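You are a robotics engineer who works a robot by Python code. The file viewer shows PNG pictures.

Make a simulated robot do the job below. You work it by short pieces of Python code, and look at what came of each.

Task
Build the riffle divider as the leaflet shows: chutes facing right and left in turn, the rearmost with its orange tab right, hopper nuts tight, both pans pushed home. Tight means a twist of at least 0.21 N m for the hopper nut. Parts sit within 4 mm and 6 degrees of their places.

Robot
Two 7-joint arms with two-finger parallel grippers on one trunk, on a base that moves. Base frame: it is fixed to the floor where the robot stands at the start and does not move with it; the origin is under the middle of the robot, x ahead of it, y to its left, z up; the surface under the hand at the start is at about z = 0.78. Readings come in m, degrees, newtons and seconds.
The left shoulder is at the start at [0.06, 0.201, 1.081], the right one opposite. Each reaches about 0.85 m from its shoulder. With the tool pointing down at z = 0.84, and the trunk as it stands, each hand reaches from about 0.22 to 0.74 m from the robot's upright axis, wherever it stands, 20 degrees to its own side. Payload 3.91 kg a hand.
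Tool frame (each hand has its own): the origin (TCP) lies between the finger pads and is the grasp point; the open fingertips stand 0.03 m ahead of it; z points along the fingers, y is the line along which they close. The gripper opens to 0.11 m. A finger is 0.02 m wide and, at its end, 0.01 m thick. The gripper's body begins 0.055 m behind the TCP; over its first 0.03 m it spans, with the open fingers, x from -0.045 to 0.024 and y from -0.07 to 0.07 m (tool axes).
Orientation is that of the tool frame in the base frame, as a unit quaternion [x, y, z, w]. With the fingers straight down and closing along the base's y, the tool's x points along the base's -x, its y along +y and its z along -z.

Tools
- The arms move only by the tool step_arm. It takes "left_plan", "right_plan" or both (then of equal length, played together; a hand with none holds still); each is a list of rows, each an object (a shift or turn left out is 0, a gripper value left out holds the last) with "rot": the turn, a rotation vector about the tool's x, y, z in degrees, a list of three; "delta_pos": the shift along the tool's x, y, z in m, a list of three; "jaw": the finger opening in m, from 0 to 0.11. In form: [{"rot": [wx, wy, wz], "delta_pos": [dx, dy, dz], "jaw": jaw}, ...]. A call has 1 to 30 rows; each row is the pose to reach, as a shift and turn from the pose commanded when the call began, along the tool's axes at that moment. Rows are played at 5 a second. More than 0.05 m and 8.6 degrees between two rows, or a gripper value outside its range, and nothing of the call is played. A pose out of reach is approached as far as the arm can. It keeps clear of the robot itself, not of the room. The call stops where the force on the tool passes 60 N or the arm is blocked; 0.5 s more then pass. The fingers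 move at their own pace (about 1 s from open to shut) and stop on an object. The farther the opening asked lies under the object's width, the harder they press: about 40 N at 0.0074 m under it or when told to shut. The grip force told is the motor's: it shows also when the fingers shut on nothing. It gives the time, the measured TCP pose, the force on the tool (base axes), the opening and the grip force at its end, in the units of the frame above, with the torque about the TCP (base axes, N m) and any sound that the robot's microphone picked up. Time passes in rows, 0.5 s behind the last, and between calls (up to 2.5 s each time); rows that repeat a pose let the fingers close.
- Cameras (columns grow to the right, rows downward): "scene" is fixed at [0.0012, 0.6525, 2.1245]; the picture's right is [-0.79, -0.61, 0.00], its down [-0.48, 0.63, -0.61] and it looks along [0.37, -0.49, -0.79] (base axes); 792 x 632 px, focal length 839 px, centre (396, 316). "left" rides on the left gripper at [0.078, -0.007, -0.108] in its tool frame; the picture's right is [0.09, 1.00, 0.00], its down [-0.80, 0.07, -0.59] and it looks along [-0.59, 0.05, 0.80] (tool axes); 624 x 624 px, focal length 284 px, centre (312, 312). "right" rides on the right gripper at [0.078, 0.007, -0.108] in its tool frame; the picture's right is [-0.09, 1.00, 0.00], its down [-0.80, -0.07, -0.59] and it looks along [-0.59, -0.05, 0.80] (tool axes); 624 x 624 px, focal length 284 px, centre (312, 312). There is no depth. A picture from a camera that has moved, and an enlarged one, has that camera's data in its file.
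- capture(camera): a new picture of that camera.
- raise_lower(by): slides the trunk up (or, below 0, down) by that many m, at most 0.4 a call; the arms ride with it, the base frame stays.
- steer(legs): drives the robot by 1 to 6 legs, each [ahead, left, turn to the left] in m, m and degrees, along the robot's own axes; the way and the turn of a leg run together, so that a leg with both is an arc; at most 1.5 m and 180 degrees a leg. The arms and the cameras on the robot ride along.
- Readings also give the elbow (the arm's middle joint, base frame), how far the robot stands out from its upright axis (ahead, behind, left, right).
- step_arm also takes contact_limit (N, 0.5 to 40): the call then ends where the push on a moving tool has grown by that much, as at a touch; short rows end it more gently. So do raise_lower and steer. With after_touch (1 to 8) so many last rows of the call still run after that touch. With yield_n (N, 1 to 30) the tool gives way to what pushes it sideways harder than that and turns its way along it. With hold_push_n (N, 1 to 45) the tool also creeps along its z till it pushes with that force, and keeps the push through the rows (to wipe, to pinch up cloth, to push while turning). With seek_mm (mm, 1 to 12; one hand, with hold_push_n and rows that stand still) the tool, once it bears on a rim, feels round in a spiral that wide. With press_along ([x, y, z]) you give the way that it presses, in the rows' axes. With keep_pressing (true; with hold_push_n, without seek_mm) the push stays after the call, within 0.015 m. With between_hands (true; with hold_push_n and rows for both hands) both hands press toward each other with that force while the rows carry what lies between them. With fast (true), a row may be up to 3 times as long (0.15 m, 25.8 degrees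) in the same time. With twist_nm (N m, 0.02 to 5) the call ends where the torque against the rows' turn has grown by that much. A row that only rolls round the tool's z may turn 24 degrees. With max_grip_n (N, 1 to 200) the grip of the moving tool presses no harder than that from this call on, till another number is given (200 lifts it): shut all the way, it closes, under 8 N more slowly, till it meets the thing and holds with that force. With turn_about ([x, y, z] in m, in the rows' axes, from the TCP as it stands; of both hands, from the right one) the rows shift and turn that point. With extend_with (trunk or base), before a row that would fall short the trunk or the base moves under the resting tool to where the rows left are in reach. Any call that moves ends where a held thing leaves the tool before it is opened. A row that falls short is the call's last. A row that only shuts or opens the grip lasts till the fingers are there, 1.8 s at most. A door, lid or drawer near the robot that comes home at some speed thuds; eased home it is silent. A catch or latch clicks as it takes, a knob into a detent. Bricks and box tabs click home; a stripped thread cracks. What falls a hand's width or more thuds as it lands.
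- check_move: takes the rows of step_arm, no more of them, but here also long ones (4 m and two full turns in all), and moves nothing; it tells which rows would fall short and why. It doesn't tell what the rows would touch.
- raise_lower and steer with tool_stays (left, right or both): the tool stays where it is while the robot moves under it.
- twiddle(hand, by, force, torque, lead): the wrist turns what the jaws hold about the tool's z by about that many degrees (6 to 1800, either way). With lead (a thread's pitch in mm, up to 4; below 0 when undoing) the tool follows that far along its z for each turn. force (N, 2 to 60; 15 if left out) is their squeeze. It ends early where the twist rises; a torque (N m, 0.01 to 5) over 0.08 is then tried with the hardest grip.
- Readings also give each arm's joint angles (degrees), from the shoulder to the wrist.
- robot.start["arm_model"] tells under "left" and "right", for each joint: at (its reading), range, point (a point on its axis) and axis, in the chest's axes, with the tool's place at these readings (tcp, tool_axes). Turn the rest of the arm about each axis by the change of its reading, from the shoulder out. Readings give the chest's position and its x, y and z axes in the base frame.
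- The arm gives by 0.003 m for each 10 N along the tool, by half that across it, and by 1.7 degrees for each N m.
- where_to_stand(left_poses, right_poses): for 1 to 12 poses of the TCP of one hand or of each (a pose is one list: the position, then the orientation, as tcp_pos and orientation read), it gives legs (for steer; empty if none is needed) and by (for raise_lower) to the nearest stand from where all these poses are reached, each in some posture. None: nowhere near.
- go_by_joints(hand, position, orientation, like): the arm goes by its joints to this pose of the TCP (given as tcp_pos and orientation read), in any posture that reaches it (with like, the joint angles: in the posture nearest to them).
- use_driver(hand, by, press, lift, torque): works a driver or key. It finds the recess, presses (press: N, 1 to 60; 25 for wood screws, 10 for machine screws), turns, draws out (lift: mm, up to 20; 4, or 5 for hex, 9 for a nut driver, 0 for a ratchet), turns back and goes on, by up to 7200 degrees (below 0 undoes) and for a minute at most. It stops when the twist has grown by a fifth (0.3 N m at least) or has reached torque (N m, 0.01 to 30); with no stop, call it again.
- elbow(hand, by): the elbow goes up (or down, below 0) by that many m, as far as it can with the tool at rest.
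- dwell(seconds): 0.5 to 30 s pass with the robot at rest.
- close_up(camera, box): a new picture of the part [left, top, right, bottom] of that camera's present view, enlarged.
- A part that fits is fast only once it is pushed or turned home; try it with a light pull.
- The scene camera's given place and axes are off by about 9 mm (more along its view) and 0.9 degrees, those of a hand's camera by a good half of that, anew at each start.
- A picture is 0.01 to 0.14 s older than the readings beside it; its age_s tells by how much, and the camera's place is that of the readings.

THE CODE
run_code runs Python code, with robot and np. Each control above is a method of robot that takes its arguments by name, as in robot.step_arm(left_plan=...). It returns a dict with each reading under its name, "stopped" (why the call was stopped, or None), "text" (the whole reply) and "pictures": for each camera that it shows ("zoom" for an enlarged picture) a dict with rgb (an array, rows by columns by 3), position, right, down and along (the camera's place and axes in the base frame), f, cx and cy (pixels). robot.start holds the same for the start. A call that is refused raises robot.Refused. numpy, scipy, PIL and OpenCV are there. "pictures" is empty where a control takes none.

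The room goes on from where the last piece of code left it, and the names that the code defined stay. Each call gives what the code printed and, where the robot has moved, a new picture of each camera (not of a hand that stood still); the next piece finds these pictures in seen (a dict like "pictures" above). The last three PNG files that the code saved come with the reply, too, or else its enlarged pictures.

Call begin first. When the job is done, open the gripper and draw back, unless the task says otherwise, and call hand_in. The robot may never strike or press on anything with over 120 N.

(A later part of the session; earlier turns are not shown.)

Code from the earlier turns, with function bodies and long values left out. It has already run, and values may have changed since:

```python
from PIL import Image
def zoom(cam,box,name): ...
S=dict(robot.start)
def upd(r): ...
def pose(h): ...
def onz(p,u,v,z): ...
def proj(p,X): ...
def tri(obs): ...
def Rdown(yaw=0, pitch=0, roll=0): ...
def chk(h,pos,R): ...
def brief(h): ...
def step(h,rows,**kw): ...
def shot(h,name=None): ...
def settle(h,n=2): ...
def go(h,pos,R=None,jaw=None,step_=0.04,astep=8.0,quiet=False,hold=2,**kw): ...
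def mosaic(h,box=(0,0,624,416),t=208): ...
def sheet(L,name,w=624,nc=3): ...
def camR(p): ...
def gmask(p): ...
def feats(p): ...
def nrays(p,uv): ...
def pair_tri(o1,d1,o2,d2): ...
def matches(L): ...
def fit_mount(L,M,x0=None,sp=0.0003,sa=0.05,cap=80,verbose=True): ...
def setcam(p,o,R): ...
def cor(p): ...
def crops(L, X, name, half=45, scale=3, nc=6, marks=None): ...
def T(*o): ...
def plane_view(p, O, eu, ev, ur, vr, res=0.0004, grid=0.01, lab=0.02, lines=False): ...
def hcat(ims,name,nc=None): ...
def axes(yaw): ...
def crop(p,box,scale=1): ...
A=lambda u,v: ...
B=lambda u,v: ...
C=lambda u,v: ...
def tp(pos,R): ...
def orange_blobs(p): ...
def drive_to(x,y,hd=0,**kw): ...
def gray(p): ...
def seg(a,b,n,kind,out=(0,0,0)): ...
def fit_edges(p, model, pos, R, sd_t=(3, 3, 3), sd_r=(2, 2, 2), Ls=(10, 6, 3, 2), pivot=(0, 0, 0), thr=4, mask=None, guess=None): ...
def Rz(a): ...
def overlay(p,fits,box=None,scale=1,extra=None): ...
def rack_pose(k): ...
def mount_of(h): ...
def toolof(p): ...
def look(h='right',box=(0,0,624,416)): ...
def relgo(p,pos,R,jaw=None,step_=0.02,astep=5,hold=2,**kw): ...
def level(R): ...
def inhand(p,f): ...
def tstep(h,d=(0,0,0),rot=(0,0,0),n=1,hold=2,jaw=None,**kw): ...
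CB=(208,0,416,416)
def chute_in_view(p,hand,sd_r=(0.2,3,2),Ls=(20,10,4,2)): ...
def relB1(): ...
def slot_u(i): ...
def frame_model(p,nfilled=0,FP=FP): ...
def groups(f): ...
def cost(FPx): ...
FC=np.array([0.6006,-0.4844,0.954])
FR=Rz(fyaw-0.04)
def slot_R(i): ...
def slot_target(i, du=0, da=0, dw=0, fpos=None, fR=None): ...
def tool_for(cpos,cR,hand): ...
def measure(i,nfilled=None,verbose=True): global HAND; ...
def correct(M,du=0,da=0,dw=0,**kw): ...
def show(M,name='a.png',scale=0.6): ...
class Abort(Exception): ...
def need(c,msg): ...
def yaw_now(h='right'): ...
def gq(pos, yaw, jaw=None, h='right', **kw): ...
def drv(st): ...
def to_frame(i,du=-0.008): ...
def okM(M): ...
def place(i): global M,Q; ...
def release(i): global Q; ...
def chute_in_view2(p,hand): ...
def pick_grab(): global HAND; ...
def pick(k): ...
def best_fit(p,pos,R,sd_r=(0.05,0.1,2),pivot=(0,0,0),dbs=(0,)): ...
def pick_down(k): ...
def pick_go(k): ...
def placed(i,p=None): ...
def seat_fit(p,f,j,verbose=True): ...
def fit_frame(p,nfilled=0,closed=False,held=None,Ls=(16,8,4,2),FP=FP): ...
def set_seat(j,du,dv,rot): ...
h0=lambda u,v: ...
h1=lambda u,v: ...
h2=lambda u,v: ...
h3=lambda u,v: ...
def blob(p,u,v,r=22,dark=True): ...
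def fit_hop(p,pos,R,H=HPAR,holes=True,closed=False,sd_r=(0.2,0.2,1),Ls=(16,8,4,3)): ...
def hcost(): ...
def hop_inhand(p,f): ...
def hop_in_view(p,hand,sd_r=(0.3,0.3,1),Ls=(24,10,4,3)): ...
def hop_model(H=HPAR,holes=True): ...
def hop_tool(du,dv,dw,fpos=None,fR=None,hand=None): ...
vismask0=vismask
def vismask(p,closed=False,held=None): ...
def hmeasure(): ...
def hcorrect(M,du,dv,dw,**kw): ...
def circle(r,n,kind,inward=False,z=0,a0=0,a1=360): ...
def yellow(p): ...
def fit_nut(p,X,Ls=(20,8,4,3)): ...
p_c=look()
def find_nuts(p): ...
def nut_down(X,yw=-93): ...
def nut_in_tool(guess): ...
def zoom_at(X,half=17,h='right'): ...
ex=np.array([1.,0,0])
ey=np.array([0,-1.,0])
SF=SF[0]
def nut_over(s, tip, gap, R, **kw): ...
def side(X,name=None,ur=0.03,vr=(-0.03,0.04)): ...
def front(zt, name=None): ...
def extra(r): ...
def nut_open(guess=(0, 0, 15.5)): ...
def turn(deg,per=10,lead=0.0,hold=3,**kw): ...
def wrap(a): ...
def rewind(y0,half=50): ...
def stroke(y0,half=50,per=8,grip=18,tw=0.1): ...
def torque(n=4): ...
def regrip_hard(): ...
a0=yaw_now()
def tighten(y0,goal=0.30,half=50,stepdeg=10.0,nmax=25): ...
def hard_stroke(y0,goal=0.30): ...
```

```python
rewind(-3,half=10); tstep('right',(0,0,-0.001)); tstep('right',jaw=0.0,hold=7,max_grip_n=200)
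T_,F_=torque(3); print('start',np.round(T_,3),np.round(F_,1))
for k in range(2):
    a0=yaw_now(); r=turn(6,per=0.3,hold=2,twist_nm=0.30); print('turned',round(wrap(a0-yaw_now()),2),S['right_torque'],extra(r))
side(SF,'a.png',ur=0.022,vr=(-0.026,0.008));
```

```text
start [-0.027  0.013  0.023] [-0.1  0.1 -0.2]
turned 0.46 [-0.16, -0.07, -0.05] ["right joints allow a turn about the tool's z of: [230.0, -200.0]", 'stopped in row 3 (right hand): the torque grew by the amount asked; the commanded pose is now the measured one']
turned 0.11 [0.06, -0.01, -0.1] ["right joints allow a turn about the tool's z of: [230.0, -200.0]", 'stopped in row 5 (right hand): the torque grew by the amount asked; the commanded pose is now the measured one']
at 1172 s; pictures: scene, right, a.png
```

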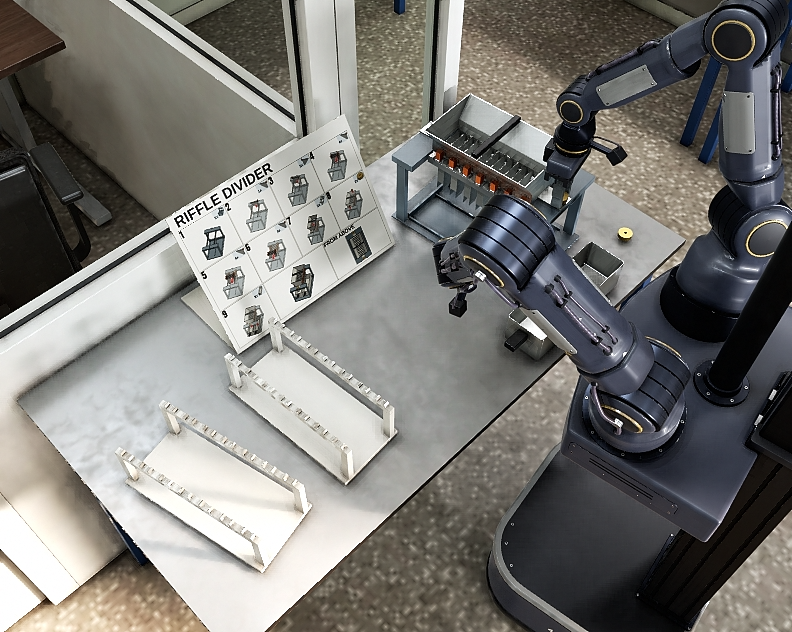

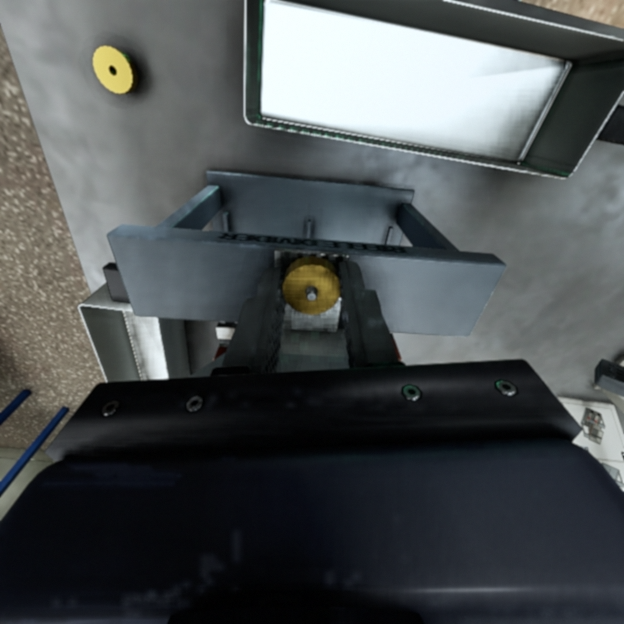

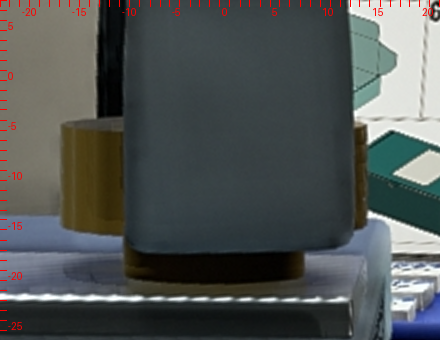

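```python
a0=yaw_now()
r=upd(robot.twiddle(hand='right',by=30,force=30,torque=0.3,lead=1.0)); print(extra(r),round(wrap(a0-yaw_now()),1)); brief('right')
side(SF,'a.png',ur=0.022,vr=(-0.026,0.008));
```

```text
['fingers rolled: 1.0', 'strokes: 2', 'stopped: the twist at the wrist rose to the torque asked for'] 0.7
right p [ 0.4402 -0.4764  1.0012] F [-0.2, 0.1, -0.4] T [0.01, 0.01, -0.02] w 0.0452 g 0.1 stop the twist at the wrist rose to the torque asked for
at 1183 s; pictures: scene, right, a.png
```

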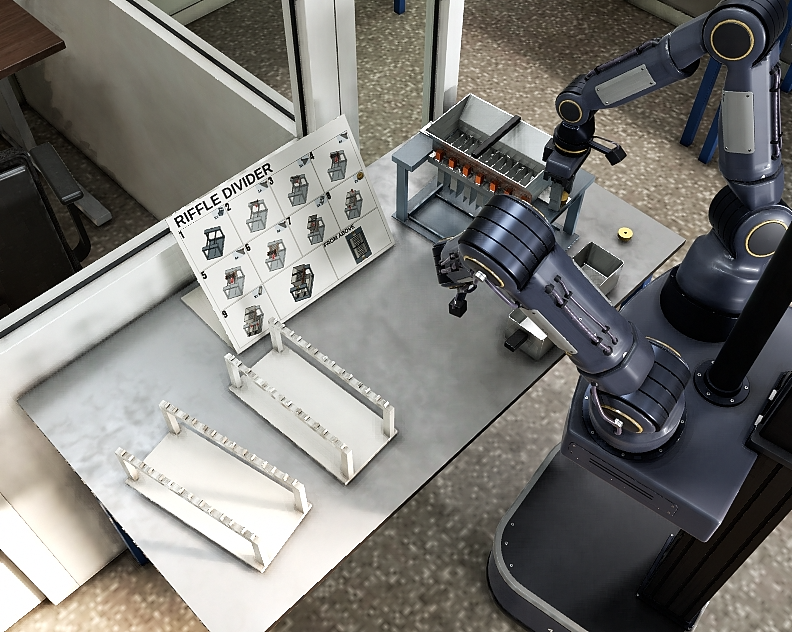

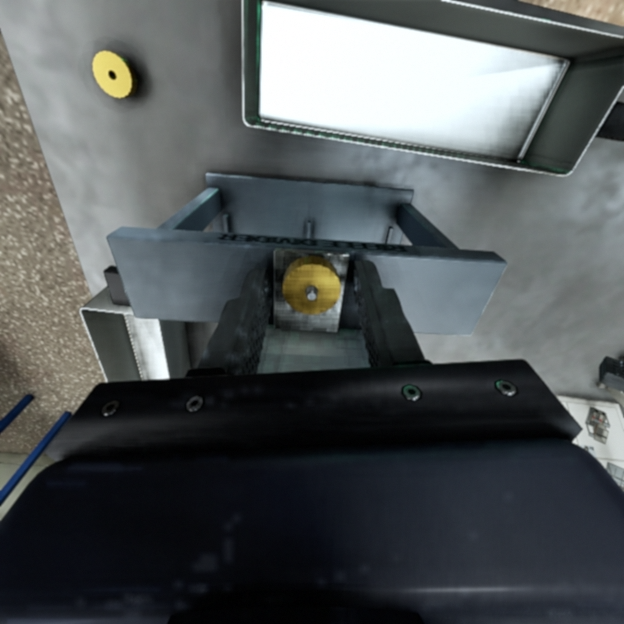

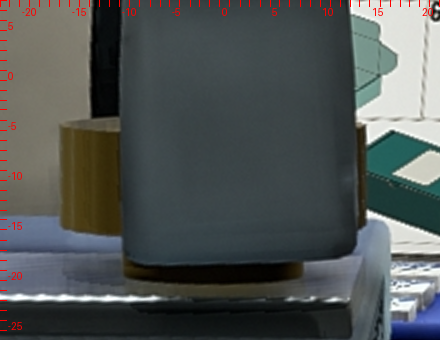

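```python
r=tstep('right',(0,0,-0.06),n=4,contact_limit=5); need(not r['stopped'],'touch')
go('left',[0.43,-0.18,1.03],Rdown(-90,45),quiet=True); go('left',[0.42,-0.05,1.12],Rdown(-60,20),quiet=True); go('left',[0.32,0.08,1.20],Rdown(10,0),quiet=True)
for z in (0.78,0.82,0.86,0.90): print(z,[np.round(onz(p_c,u*1.5,v*1.5,z)[:2]-[0.0438,-0.2844],3) for u,v in [(113,0),(140,130),(162,240),(150,262),(0,283)]])
gq([0.40,-0.55,1.10],-3); gq([0.335,-0.66,1.08],-93); gq([0.335,-0.66,0.97],-93,jaw=0.046)
ns=find_nuts(look(box=CB)); need(len(ns)==1,'nuts'); N2=ns[0]['pos']
d=nut_down(N2)
tstep('right',(d[0]*1e-3,d[1]*1e-3,(d[2]-15.5)*1e-3),n=5,contact_limit=3)
d,p,f=nut_in_tool([0,0,15.5]); need(f['n']>50 and np.abs(d-[0,0,15.5]).max()<2,'nut pose'); dN=d
tstep('right',jaw=0.0,hold=7,max_grip_n=200); d,p,f=nut_in_tool(d)
tstep('right',(0,0,-0.04),n=3); d,p,f=nut_in_tool(d)
overlay(p,[f],(0,500,624,1100),0.8).save('a.png')
```

```text
0.78 [array([ 0.091, -0.149]), array([ 0.077, -0.183]), array([ 0.063, -0.218]), array([ 0.053, -0.224]), array([-0.02 , -0.222])]
0.82 [array([ 0.114, -0.16 ]), array([ 0.103, -0.19 ]), array([ 0.09, -0.22]), array([ 0.081, -0.226]), array([ 0.018, -0.224])]
0.86 [array([ 0.138, -0.172]), array([ 0.128, -0.197]), array([ 0.117, -0.222]), array([ 0.11 , -0.227]), array([ 0.056, -0.225])]
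0.9 [array([ 0.161, -0.183]), array([ 0.153, -0.203]), array([ 0.145, -0.224]), array([ 0.138, -0.228]), array([ 0.095, -0.227])]
nut [ 0.3441 -0.6454  0.7989] 64 0.29
hover [ 0.3424 -0.6433  0.7967] 64 0.23
nut top in tool [-0.2004 -2.7024 23.9776] 64 0.32019128375861255
nut top in tool [ 0.14  1.1  14.28] 64 0.37 F [0.1, 0.8, 1.3] w 0.0459
nut top in tool [ 0.06  0.   14.53] 60 0.71 F [-0.9, 0.7, 0.1] w 0.0282
nut top in tool [ 0.   -0.02 14.62] 60 0.72 F [0.6, 0.3, -0.8] w 0.0282
at 1206 s; pictures: scene, right, left, a.png
```

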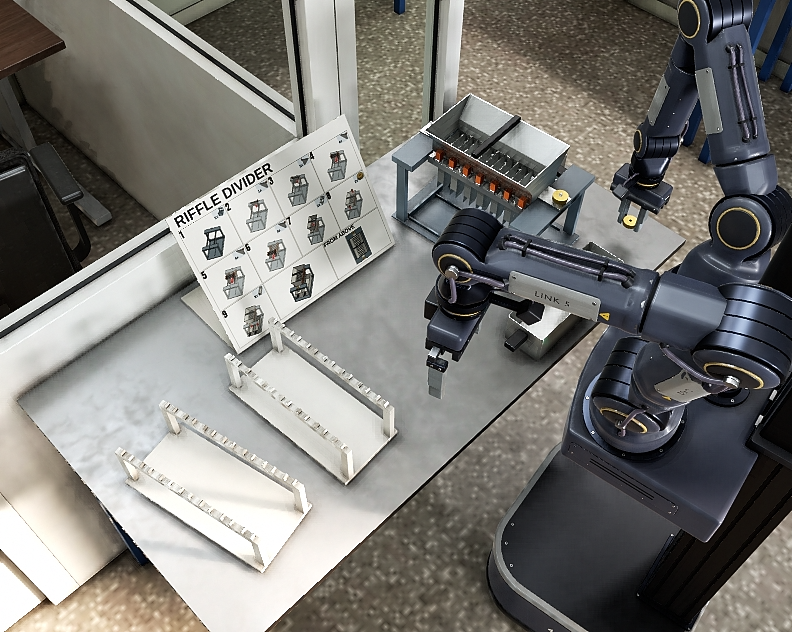

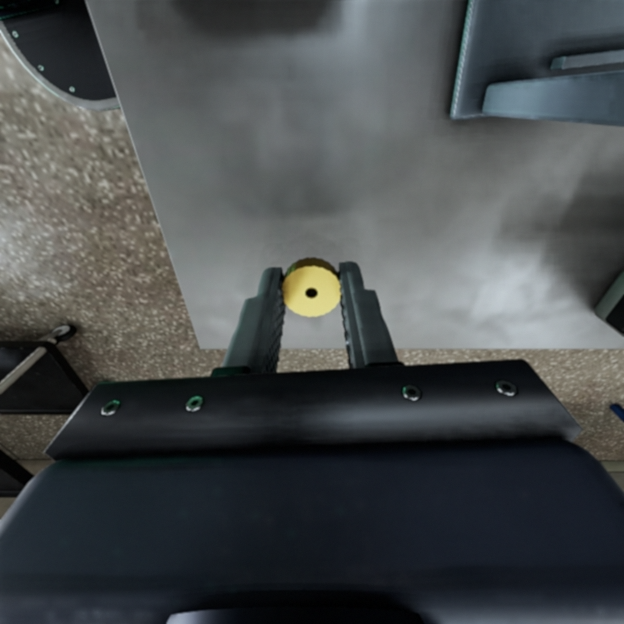

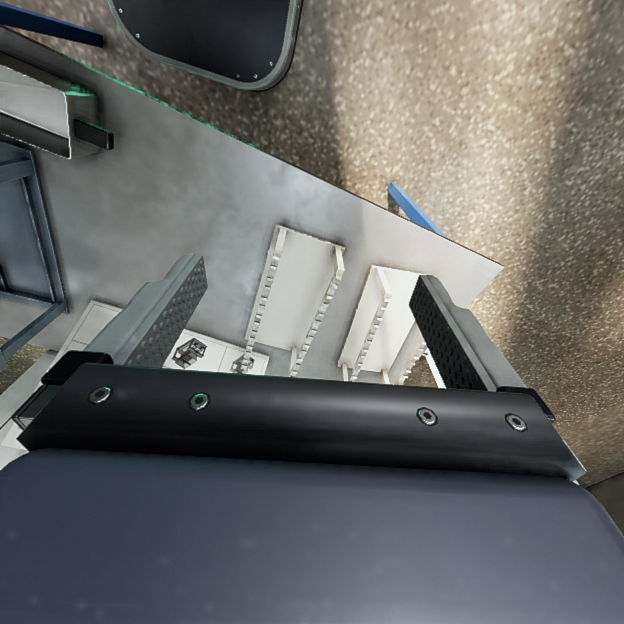

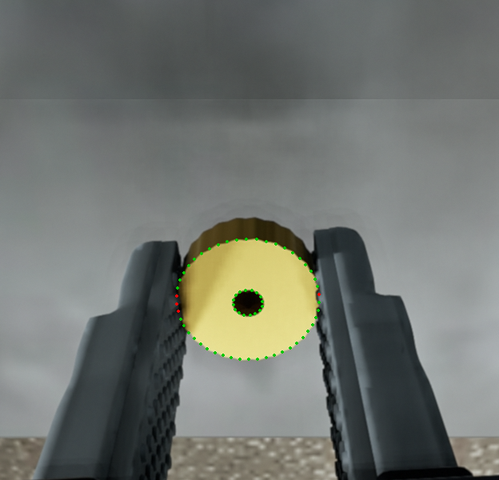

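```python
NH=np.array([0.05,0,14.5])
print('cart wheel',onz(p_c,190*1.5,645*1.5,0.03))
gq([0.335,-0.66,1.00],-93); gq([0.29,-0.70,1.13],-63)
drv((-0.045,-0.38,0))
r=drive_to(-0.045,-0.38,60); need(not r['stopped'],'bump'); print(S['right_tcp_pos'],yaw_now(),S['right_joint angles'],S['chest position'])
SR=np.array([0.7605,-0.4932,0.987])
for z in (1.0,1.10):
    for yw in (-53,-3,47): print(z,yw,chk('right',[*SR[:2],z],Rdown(yw))[:160])
Image.new('RGB',(8,8)).save('a.png')
```

```text
cart wheel [-0.8348 -1.2031  0.03  ]
base [-0.0462, -0.3791, 0.1] stop None t 1211.1
base [-0.043, -0.381, 60.1] stop None t 1214.1
[0.443, -0.3743, 1.1301] -2.863491803808243 [-35.0, -26.9, -48.1, 113.6, -39.4, 82.7, 57.3] [-0.042, -0.3796, 1.1198]
1.0 -53 every row is in reach
1.0 -3 every row is in reach
1.0 47 every row is in reach
1.1 -53 every row is in reach
1.1 -3 every row is in reach
1.1 47 every row is in reach
at 1214 s; pictures: scene, right, left, a.png
```

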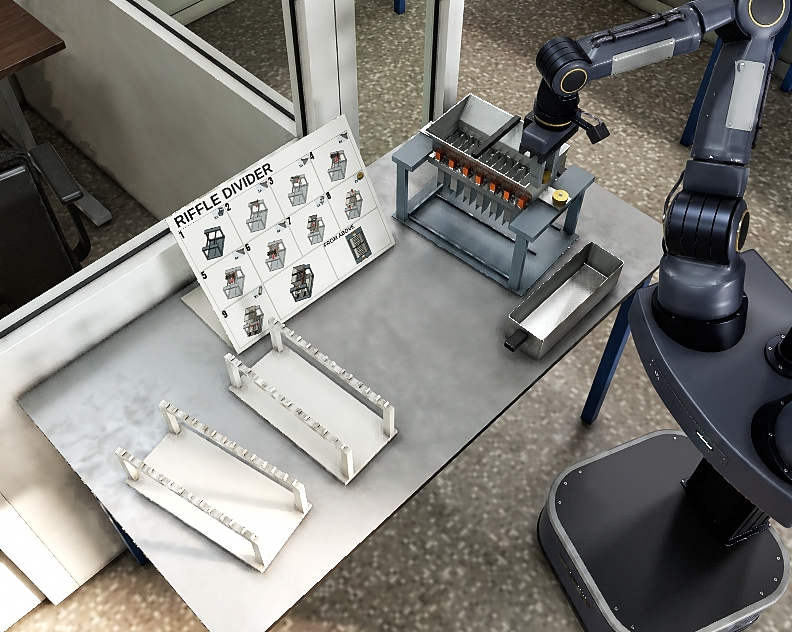

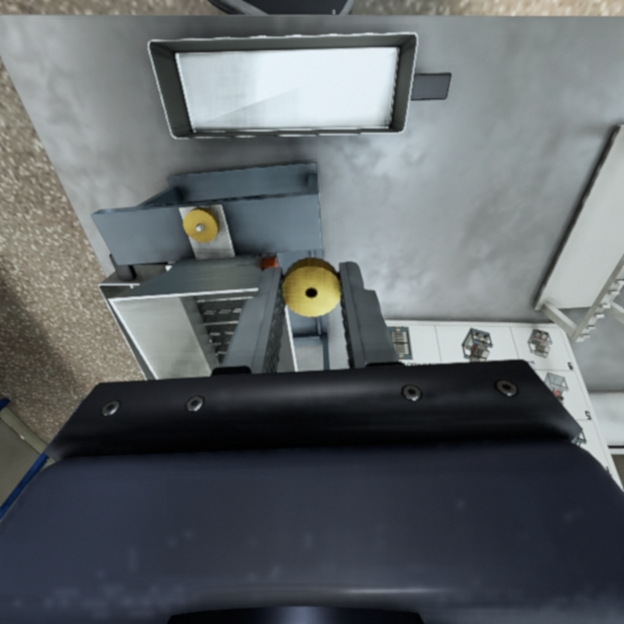

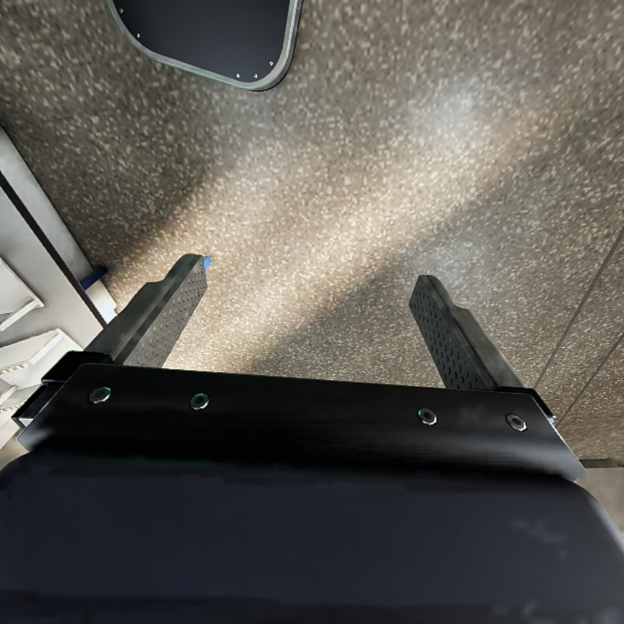

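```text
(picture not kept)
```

```python
gq([0.60,-0.47,1.115],-3); gq([*SR[:2],1.10],-3); 
ss=[]
for yw in (42,-48,-3):
    gq([*SR[:2],1.065],yw); ss.append(zoom_at(SR))
print(S['right_joint angles'])
hcat([plane_view(s,SR,ey,ex,(-0.012,0.012),(-0.012,0.012),res=0.00004,grid=0.001,lab=0.002,lines=True) for s in ss],'a.png')
```

```text
[-97.2, -50.3, -108.9, 35.8, -65.4, 96.6, 13.9]
at 1224 s; pictures: scene, right, a.png
```

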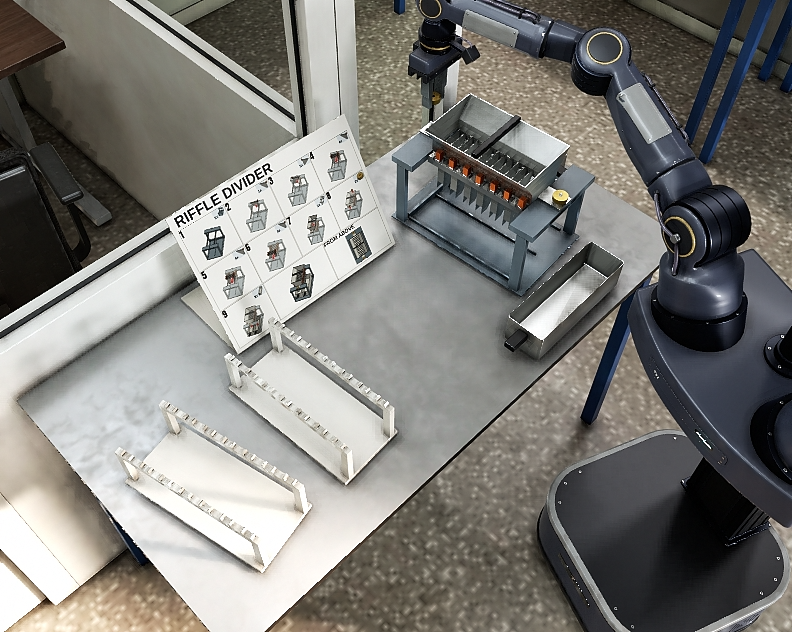

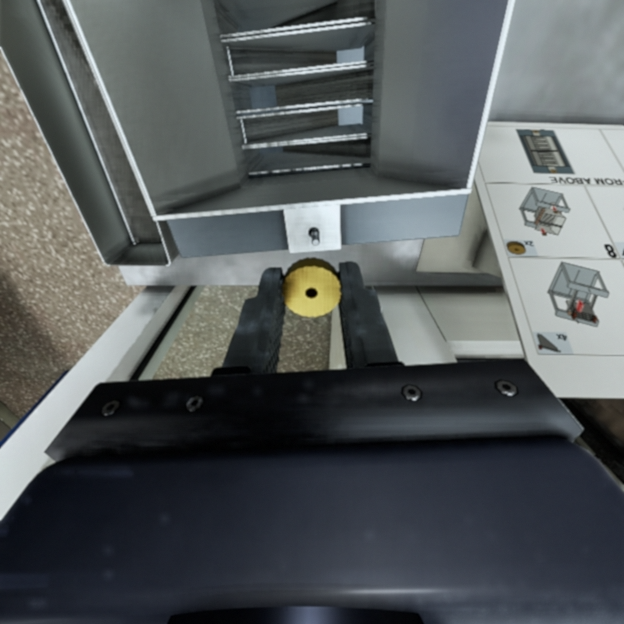

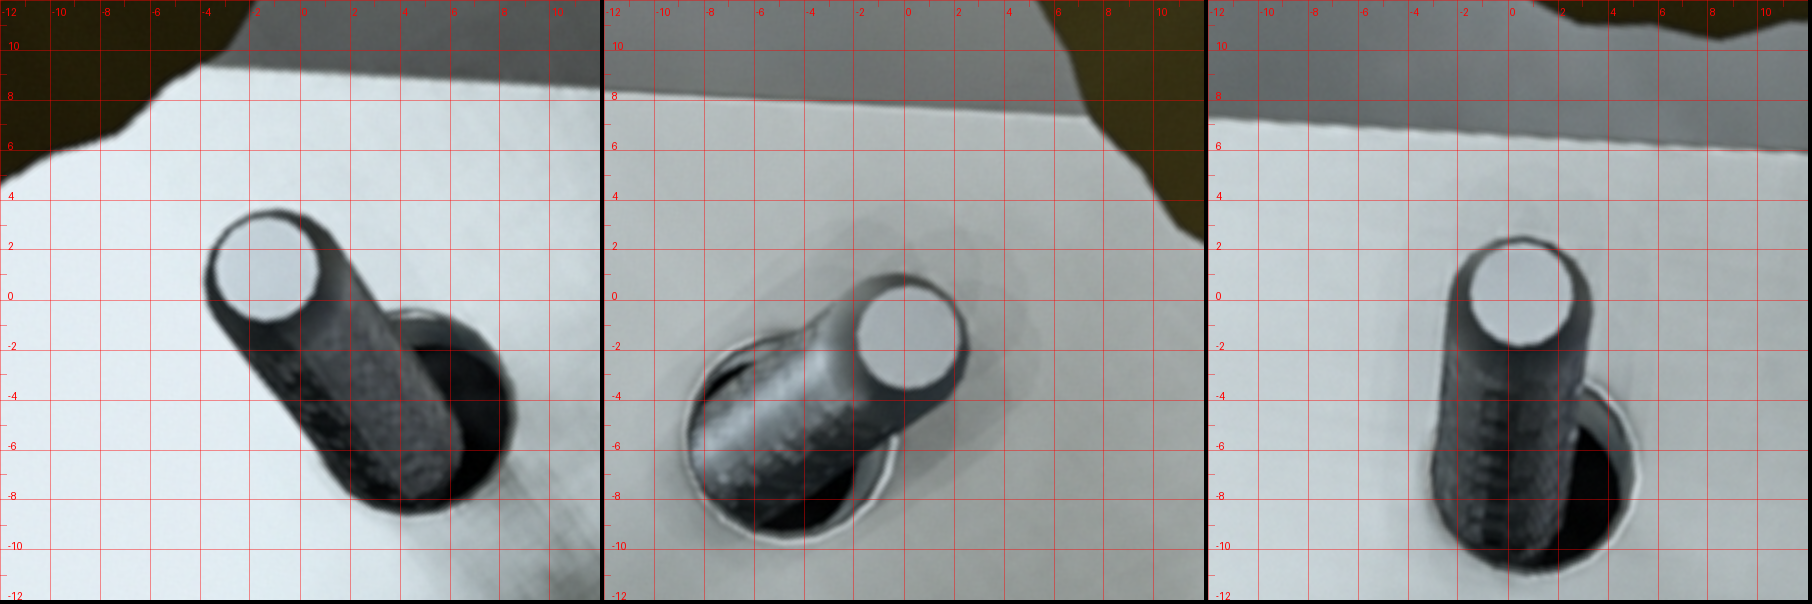

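```python
s=ss[2]; tip=onz(s,*proj(s,SR+ey*0.00055+ex*0.0002),0.9876)
nut_over(s,tip-ex*0.0003,0.045,Rdown(-3),contact_limit=3)
s=zoom_at(SR); pt,Rt=toolof(s); print(pt)
im1=plane_view(s,np.r_[(pt+Rt.apply(NH*1e-3))[:2],0.9876],Rt.apply([0,-1,0]),Rt.apply([-1,0,0]),(-0.012,0.012),(-0.014,0.010),res=0.00004,grid=0.001,lab=0.002,lines=True)
im1.save('a.png')
```

```text
[ 0.7617 -0.4932  1.0474]
at 1226 s; pictures: scene, right, a.png
```

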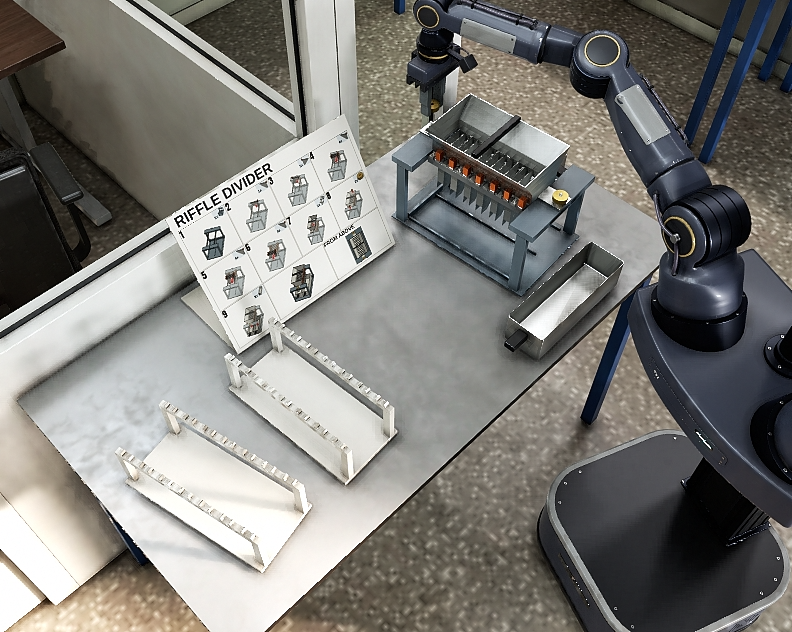

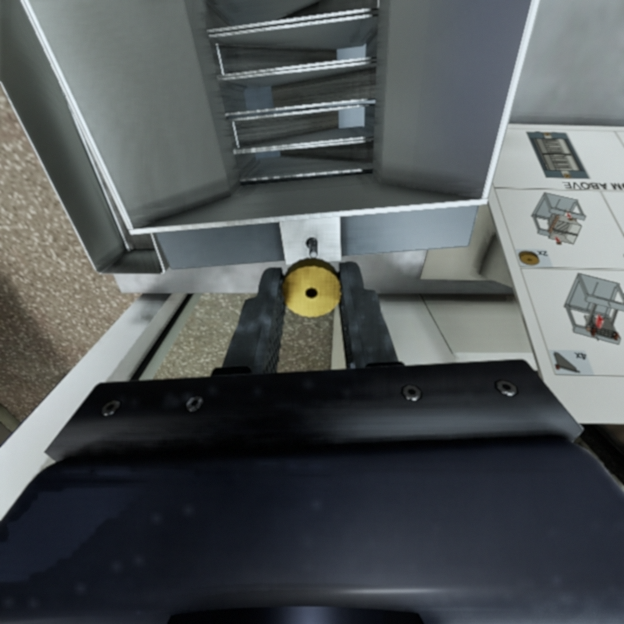

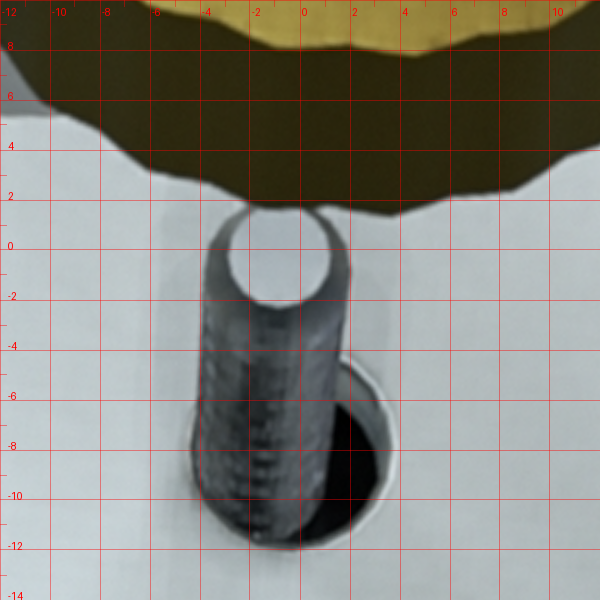

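```python
r=tstep('right',(0.0003,0.0007,0.025),n=8,contact_limit=3); brief('right')
r=tstep('right',(0,0,0.020),n=24,contact_limit=3); brief('right')
a=zoom('scene',[405,95,465,155],'a.png'); b=zoom_at(SR); sheet([a,b],'a.png',w=500,nc=2)
```

```text
right p [ 0.7586 -0.492   1.0235] F [-0.9, -0.1, -0.6] T [0.0, -0.02, -0.01] w 0.0282 g 40.0 stop None
stopped: stopped in row 10 (right hand): the force on the tool changed by as much as was asked; the commanded pose now lies on the row's line, as far along as the tool got
right p [ 0.7611 -0.4892  1.017 ] F [-0.1, -0.3, 0.9] T [-0.01, 0.01, 0.01] w 0.0282 g 40.0 stop stopped in row 10 (right hand): the force on the tool changed by as much as was asked; the commanded pose now lies on the row's line, as far along as the tool got
at 1231 s; pictures: scene, right, a.png
```

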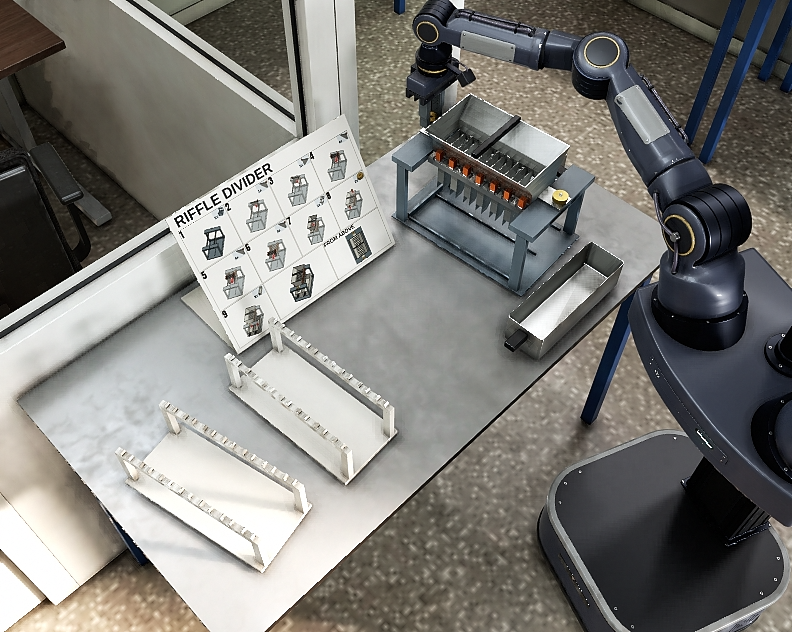

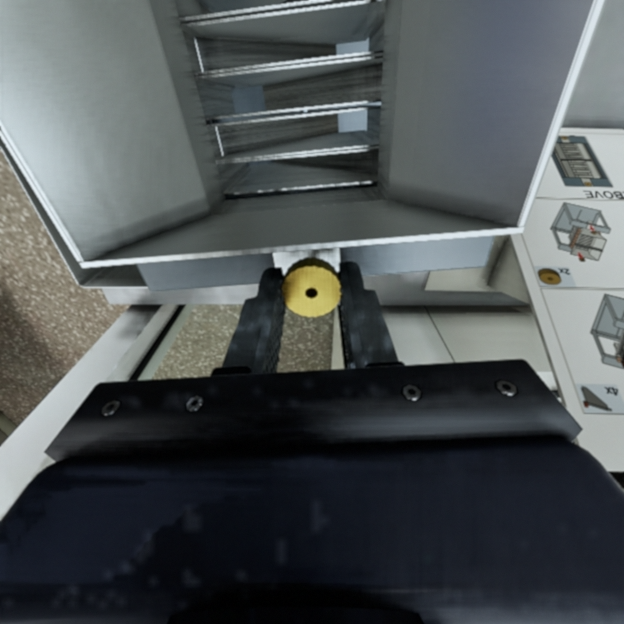

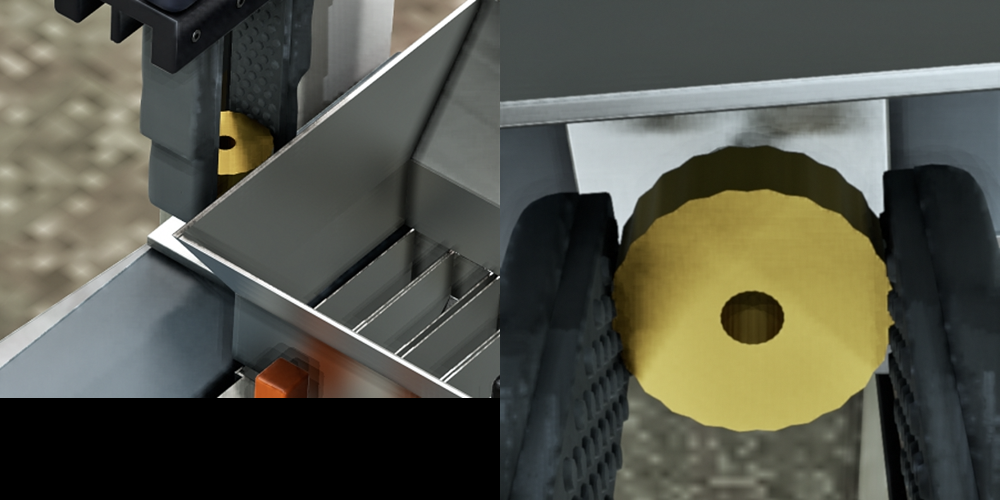

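```python
def hop_from(p):
    M,G=hop_model(); f=None
    for g in ([0,0,0],[2,0,0],[-2,0,0],[0,2,0],[0,-2,0]):
        c=fit_edges(p,M,FC+[0,0,0.0135],FR,sd_t=(3,3,3),sd_r=(0.1,0.1,0.5),Ls=(12,6,3),mask=vismask0(p,True),guess=g+[0,0,0],pivot=(0.12,0,0.066))
        c['score']=np.sum(np.where(c['ok'],np.minimum(c['r']**2,4),4))
        if f is None or c['score']<f['score']: f=c
    pt,Rt=toolof(p); hole=f['pos']+f['R'].apply([0.16,0,0]); return Rt.inv().apply(hole-pt)*1000,f
p=look(); hd,f=hop_from(p); print('rear hole in tool',hd,f['n'],f['rms'])
pt,Rt=toolof(p); o=pt+Rt.apply([0,0,hd[2]*1e-3])
plane_view(zoom_at(SR),o,Rt.apply([0,-1,0]),Rt.apply([-1,0,0]),(-0.03,0.03),(-0.02,0.02),res=0.00006,grid=0.001,lab=0.005,lines=True).save('a.png')
```

```text
rear hole in tool [-0.675  -3.0952 48.913 ] 70 1.471273897745694
at 1231 s; pictures: a.png
```

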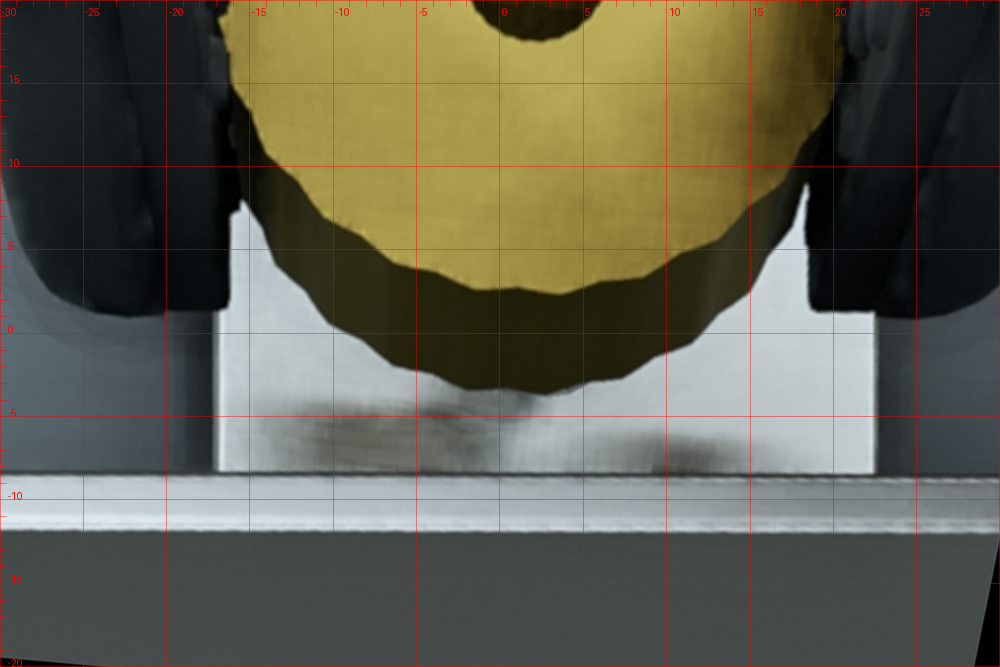

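```python
tstep('right',(0,0,-0.002)); 
for k in range(4):
    p=look(); hd,f=hop_from(p); e=hd[:2]+[0.3,1.2]-NH[:2]; print('stud in tool',np.round(e,2),round(hd[2],1),f['n'],round(f['rms'],2))
    if np.abs(e).max()<0.55: break
    tstep('right',(e[0]*0.8e-3,e[1]*0.8e-3,0))
r=tstep('right',(0,0,0.018),n=24,contact_limit=3); brief('right')
p=look(); hd,f=hop_from(p); print(hd)
b=zoom_at(SR); sheet([b],'a.png',w=500,nc=1)
```

```text
stud in tool [-0.99 -0.82] 51.5 60 1.48
stud in tool [ 0.3  -2.03] 52.2 62 1.48
stud in tool [0.09 1.77] 51.6 60 1.51
stud in tool [-0.46 -0.89] 51.1 68 1.49
right p [ 0.7602 -0.4916  1.0025] F [0.8, -1.6, 1.4] T [0.03, 0.0, -0.02] w 0.0281 g 39.8 stop None
[-0.4924 -0.0381 34.1205]
at 1239 s; pictures: scene, right, a.png
```

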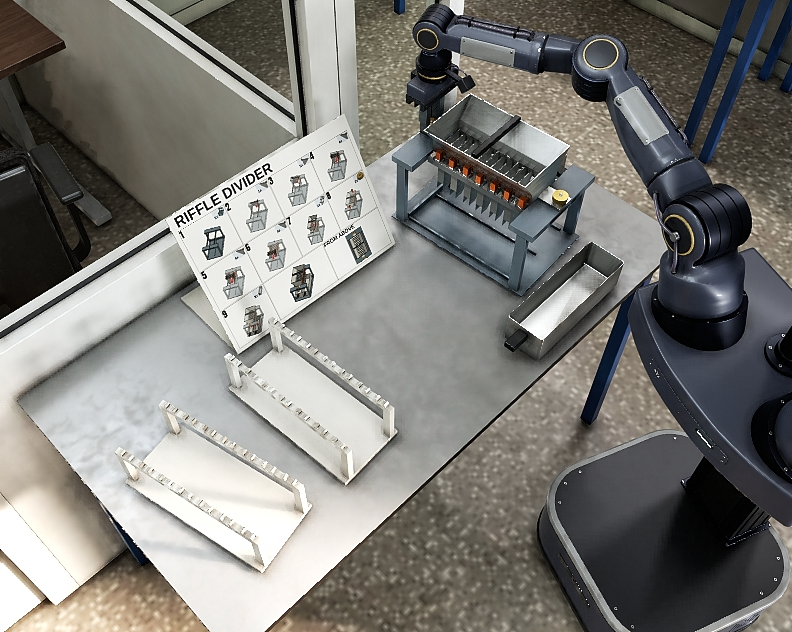

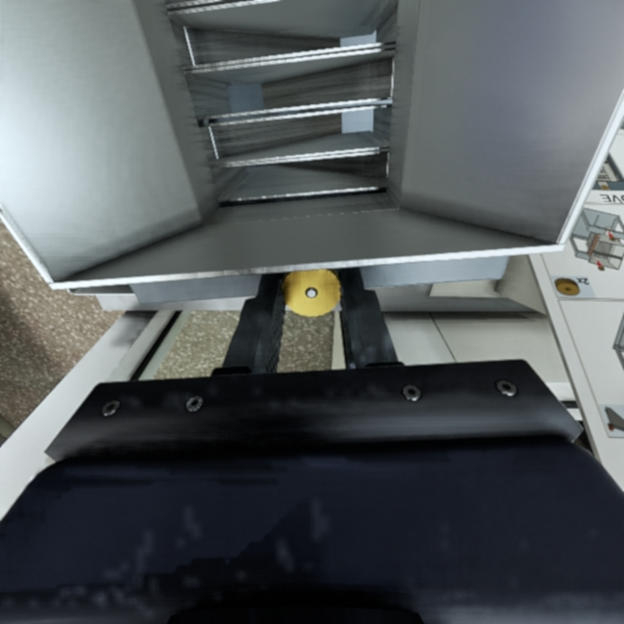

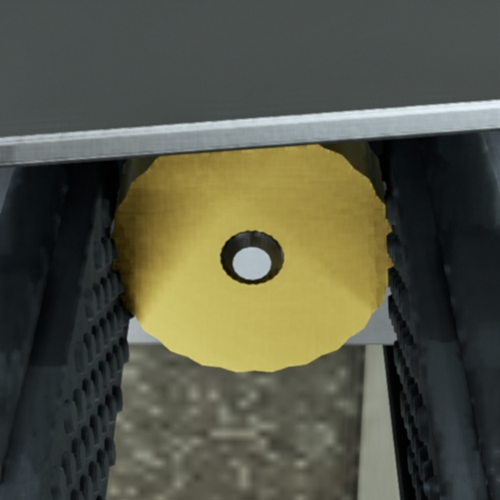

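```python
r=step('right',[{'delta_pos':[0,0,0]}]*8,hold_push_n=4); brief('right')
rows=[{'rot':[0,0,10.0*(i+1)]} for i in range(5)]; rows+=[rows[-1]]*3
r=step('right',rows,hold_push_n=4,twist_nm=0.15); brief('right'); print(extra(r),yaw_now())
def rewind(y0,half=50):
    tstep('right',jaw=0.038,hold=3)
    back=-wrap(y0+half-yaw_now())
    r=turn(back,per=12,hold=2,contact_limit=6); need(not r['stopped'],'touch in rewind')
    d,f,p=nut_open(); need(f['n']>30,'nut fit')
    e=(d-np.array([-0.2,0,16.0]))*1e-3*0.6; need(np.abs(e).max()<0.003,'nut offset %s'%d)
    if np.abs(e).max()>0.0004: tstep('right',e)
    return d
def protrusion():
    # picture of the nut's top, for the record
    return zoom_at(pose('right')[0]-[0,0,0.016])
Z_=[]
for k in range(4):
    r=stroke(-3,grip=14,per=6); Z_.append(protrusion())
    if r['stopped']: break
sheet(Z_,'a.png',w=400,nc=4)
```

```text
right p [ 0.7602 -0.4916  1.0025] F [1.5, -0.9, 3.5] T [-0.01, 0.03, -0.02] w 0.0281 g 39.6 stop None
right p [ 0.7598 -0.4921  1.0023] F [1.1, -1.3, 2.7] T [0.0, -0.03, 0.05] w 0.0281 g 39.9 stop None
["right joints allow a turn about the tool's z of: [110.0, -240.0]"] -53.129689432433025
nut [-0.2  0.5 12.4] F0 [0.9, -1.0, 1.1] turned 100.2 F [-1.6, 0.5, -0.2] T [0.08, 0.0, -0.06] z 1.0015 g 11.5  []
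nut [-0.5  0.5 15.8] F0 [-1.9, 1.2, -0.4] turned 100.2 F [-2.8, -1.6, 0.1] T [0.04, -0.01, 0.01] z 1.0023 g 11.8  []
nut [-0.3  0.5 14.1] F0 [0.8, -1.3, -0.2] turned 99.9 F [-0.9, -0.4, 0.2] T [0.0, -0.07, 0.0] z 1.0019 g 11.8  []
nut [-0.2  0.1 15.7] F0 [0.5, -1.7, 0.7] turned 100.3 F [0.3, -0.8, 0.6] T [0.0, -0.03, -0.02] z 1.002 g 11.3  []
at 1287 s; pictures: scene, right, a.png
```

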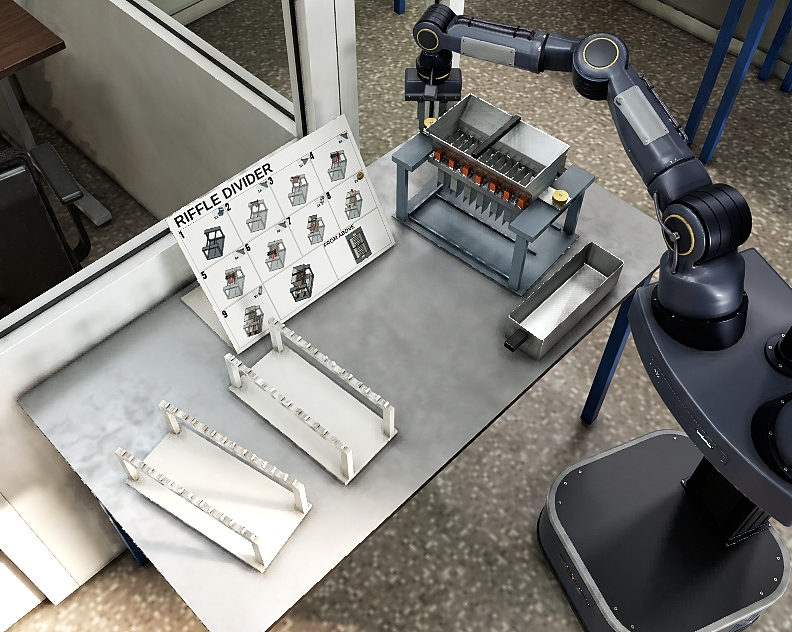

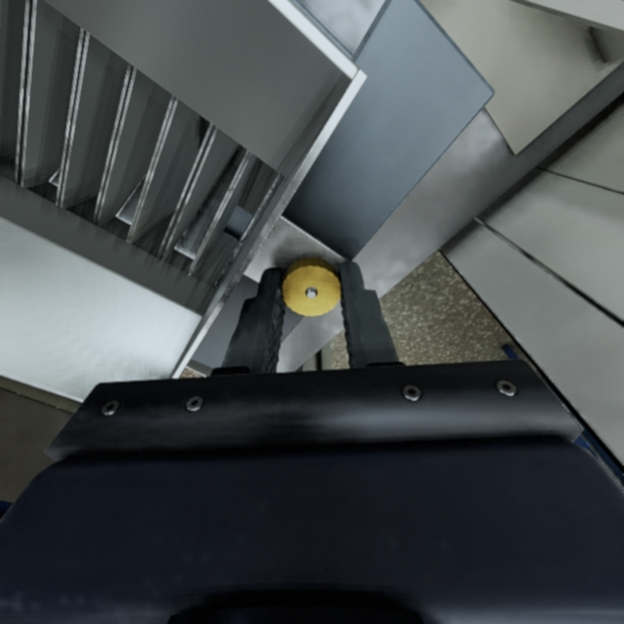

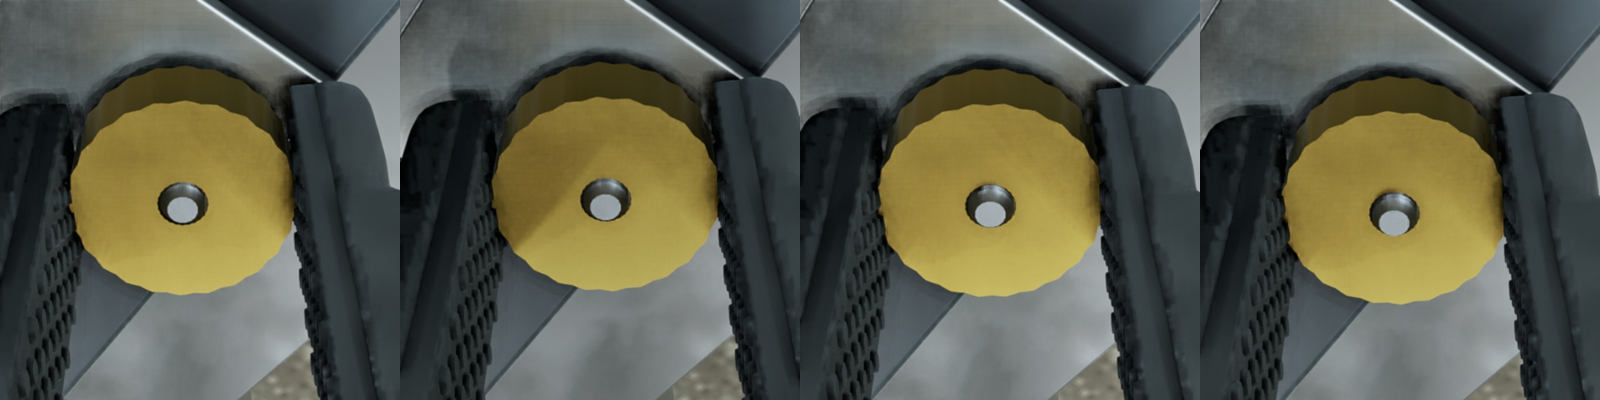

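```python
Z_=[]
for k in range(13):
    r=stroke(-3,grip=14,per=6 if k<7 else 3.75,tw=0.13); Z_.append(protrusion())
    if r['stopped']: break
sheet(Z_[::-3][::-1],'a.png',w=380,nc=5)
```

```text
nut [-0.8 -0.4 15. ] F0 [-2.8, 1.9, 0.5] turned 100.0 F [-0.9, -0.8, -0.3] T [0.01, 0.04, -0.03] z 1.0017 g 11.5  []
nut [-0.1  1.  16.3] F0 [1.1, -0.5, 0.2] turned 100.1 F [2.4, -2.8, 2.0] T [-0.04, -0.06, 0.01] z 1.0004 g 11.5  []
nut [ 0.4 -0.4 15.4] F0 [1.0, -0.9, 1.3] turned 100.1 F [1.0, -4.1, 0.7] T [0.01, -0.03, 0.0] z 1.0002 g 11.3  []
nut [ 0.  -0.7 14.5] F0 [-0.7, 1.6, -0.5] turned 99.7 F [-1.6, -2.1, 0.5] T [-0.03, 0.02, -0.01] z 1.0006 g 11.2  []
nut [-0.1 -0.1 15.8] F0 [0.5, -0.7, 0.2] turned 100.6 F [0.3, -3.5, 0.9] T [-0.04, -0.03, 0.01] z 0.9998 g 11.9  []
nut [-0.3 -0.3 16.3] F0 [1.2, -0.8, 0.9] turned 100.2 F [0.0, -0.3, 1.2] T [0.01, -0.03, -0.01] z 1.0001 g 11.5  []
nut [ 0.2  0.4 15. ] F0 [0.6, -0.4, 0.9] turned 99.8 F [-3.4, -1.3, 0.6] T [0.05, 0.02, 0.0] z 1.0001 g 11.1  []
nut [ 0.1 -0.2 16.5] F0 [1.2, -1.7, 0.8] turned 99.7 F [0.5, -1.5, 0.3] T [0.01, -0.01, 0.0] z 0.9975 g 11.3  []
nut [ 0.  -0.4 15.7] F0 [0.8, -1.9, 1.3] turned 99.9 F [0.9, -1.4, 1.1] T [0.0, -0.03, 0.0] z 0.9985 g 12.1  []
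nut [ 0.   0.3 15. ] F0 [-1.3, 1.7, 0.9] turned 99.5 F [-0.3, -0.8, 0.9] T [0.0, -0.05, 0.04] z 0.9989 g 11.8  []
nut [-0.1  0.1 15.1] F0 [1.2, -1.7, 0.0] turned 18.8 F [0.8, -0.2, 0.6] T [-0.02, -0.02, -0.08] z 0.9989 g 11.0 stopped in row 7 (right hand): the torque grew by the amount asked; the commanded pose is now the measured one []
at 1412 s; pictures: scene, right, a.png
```

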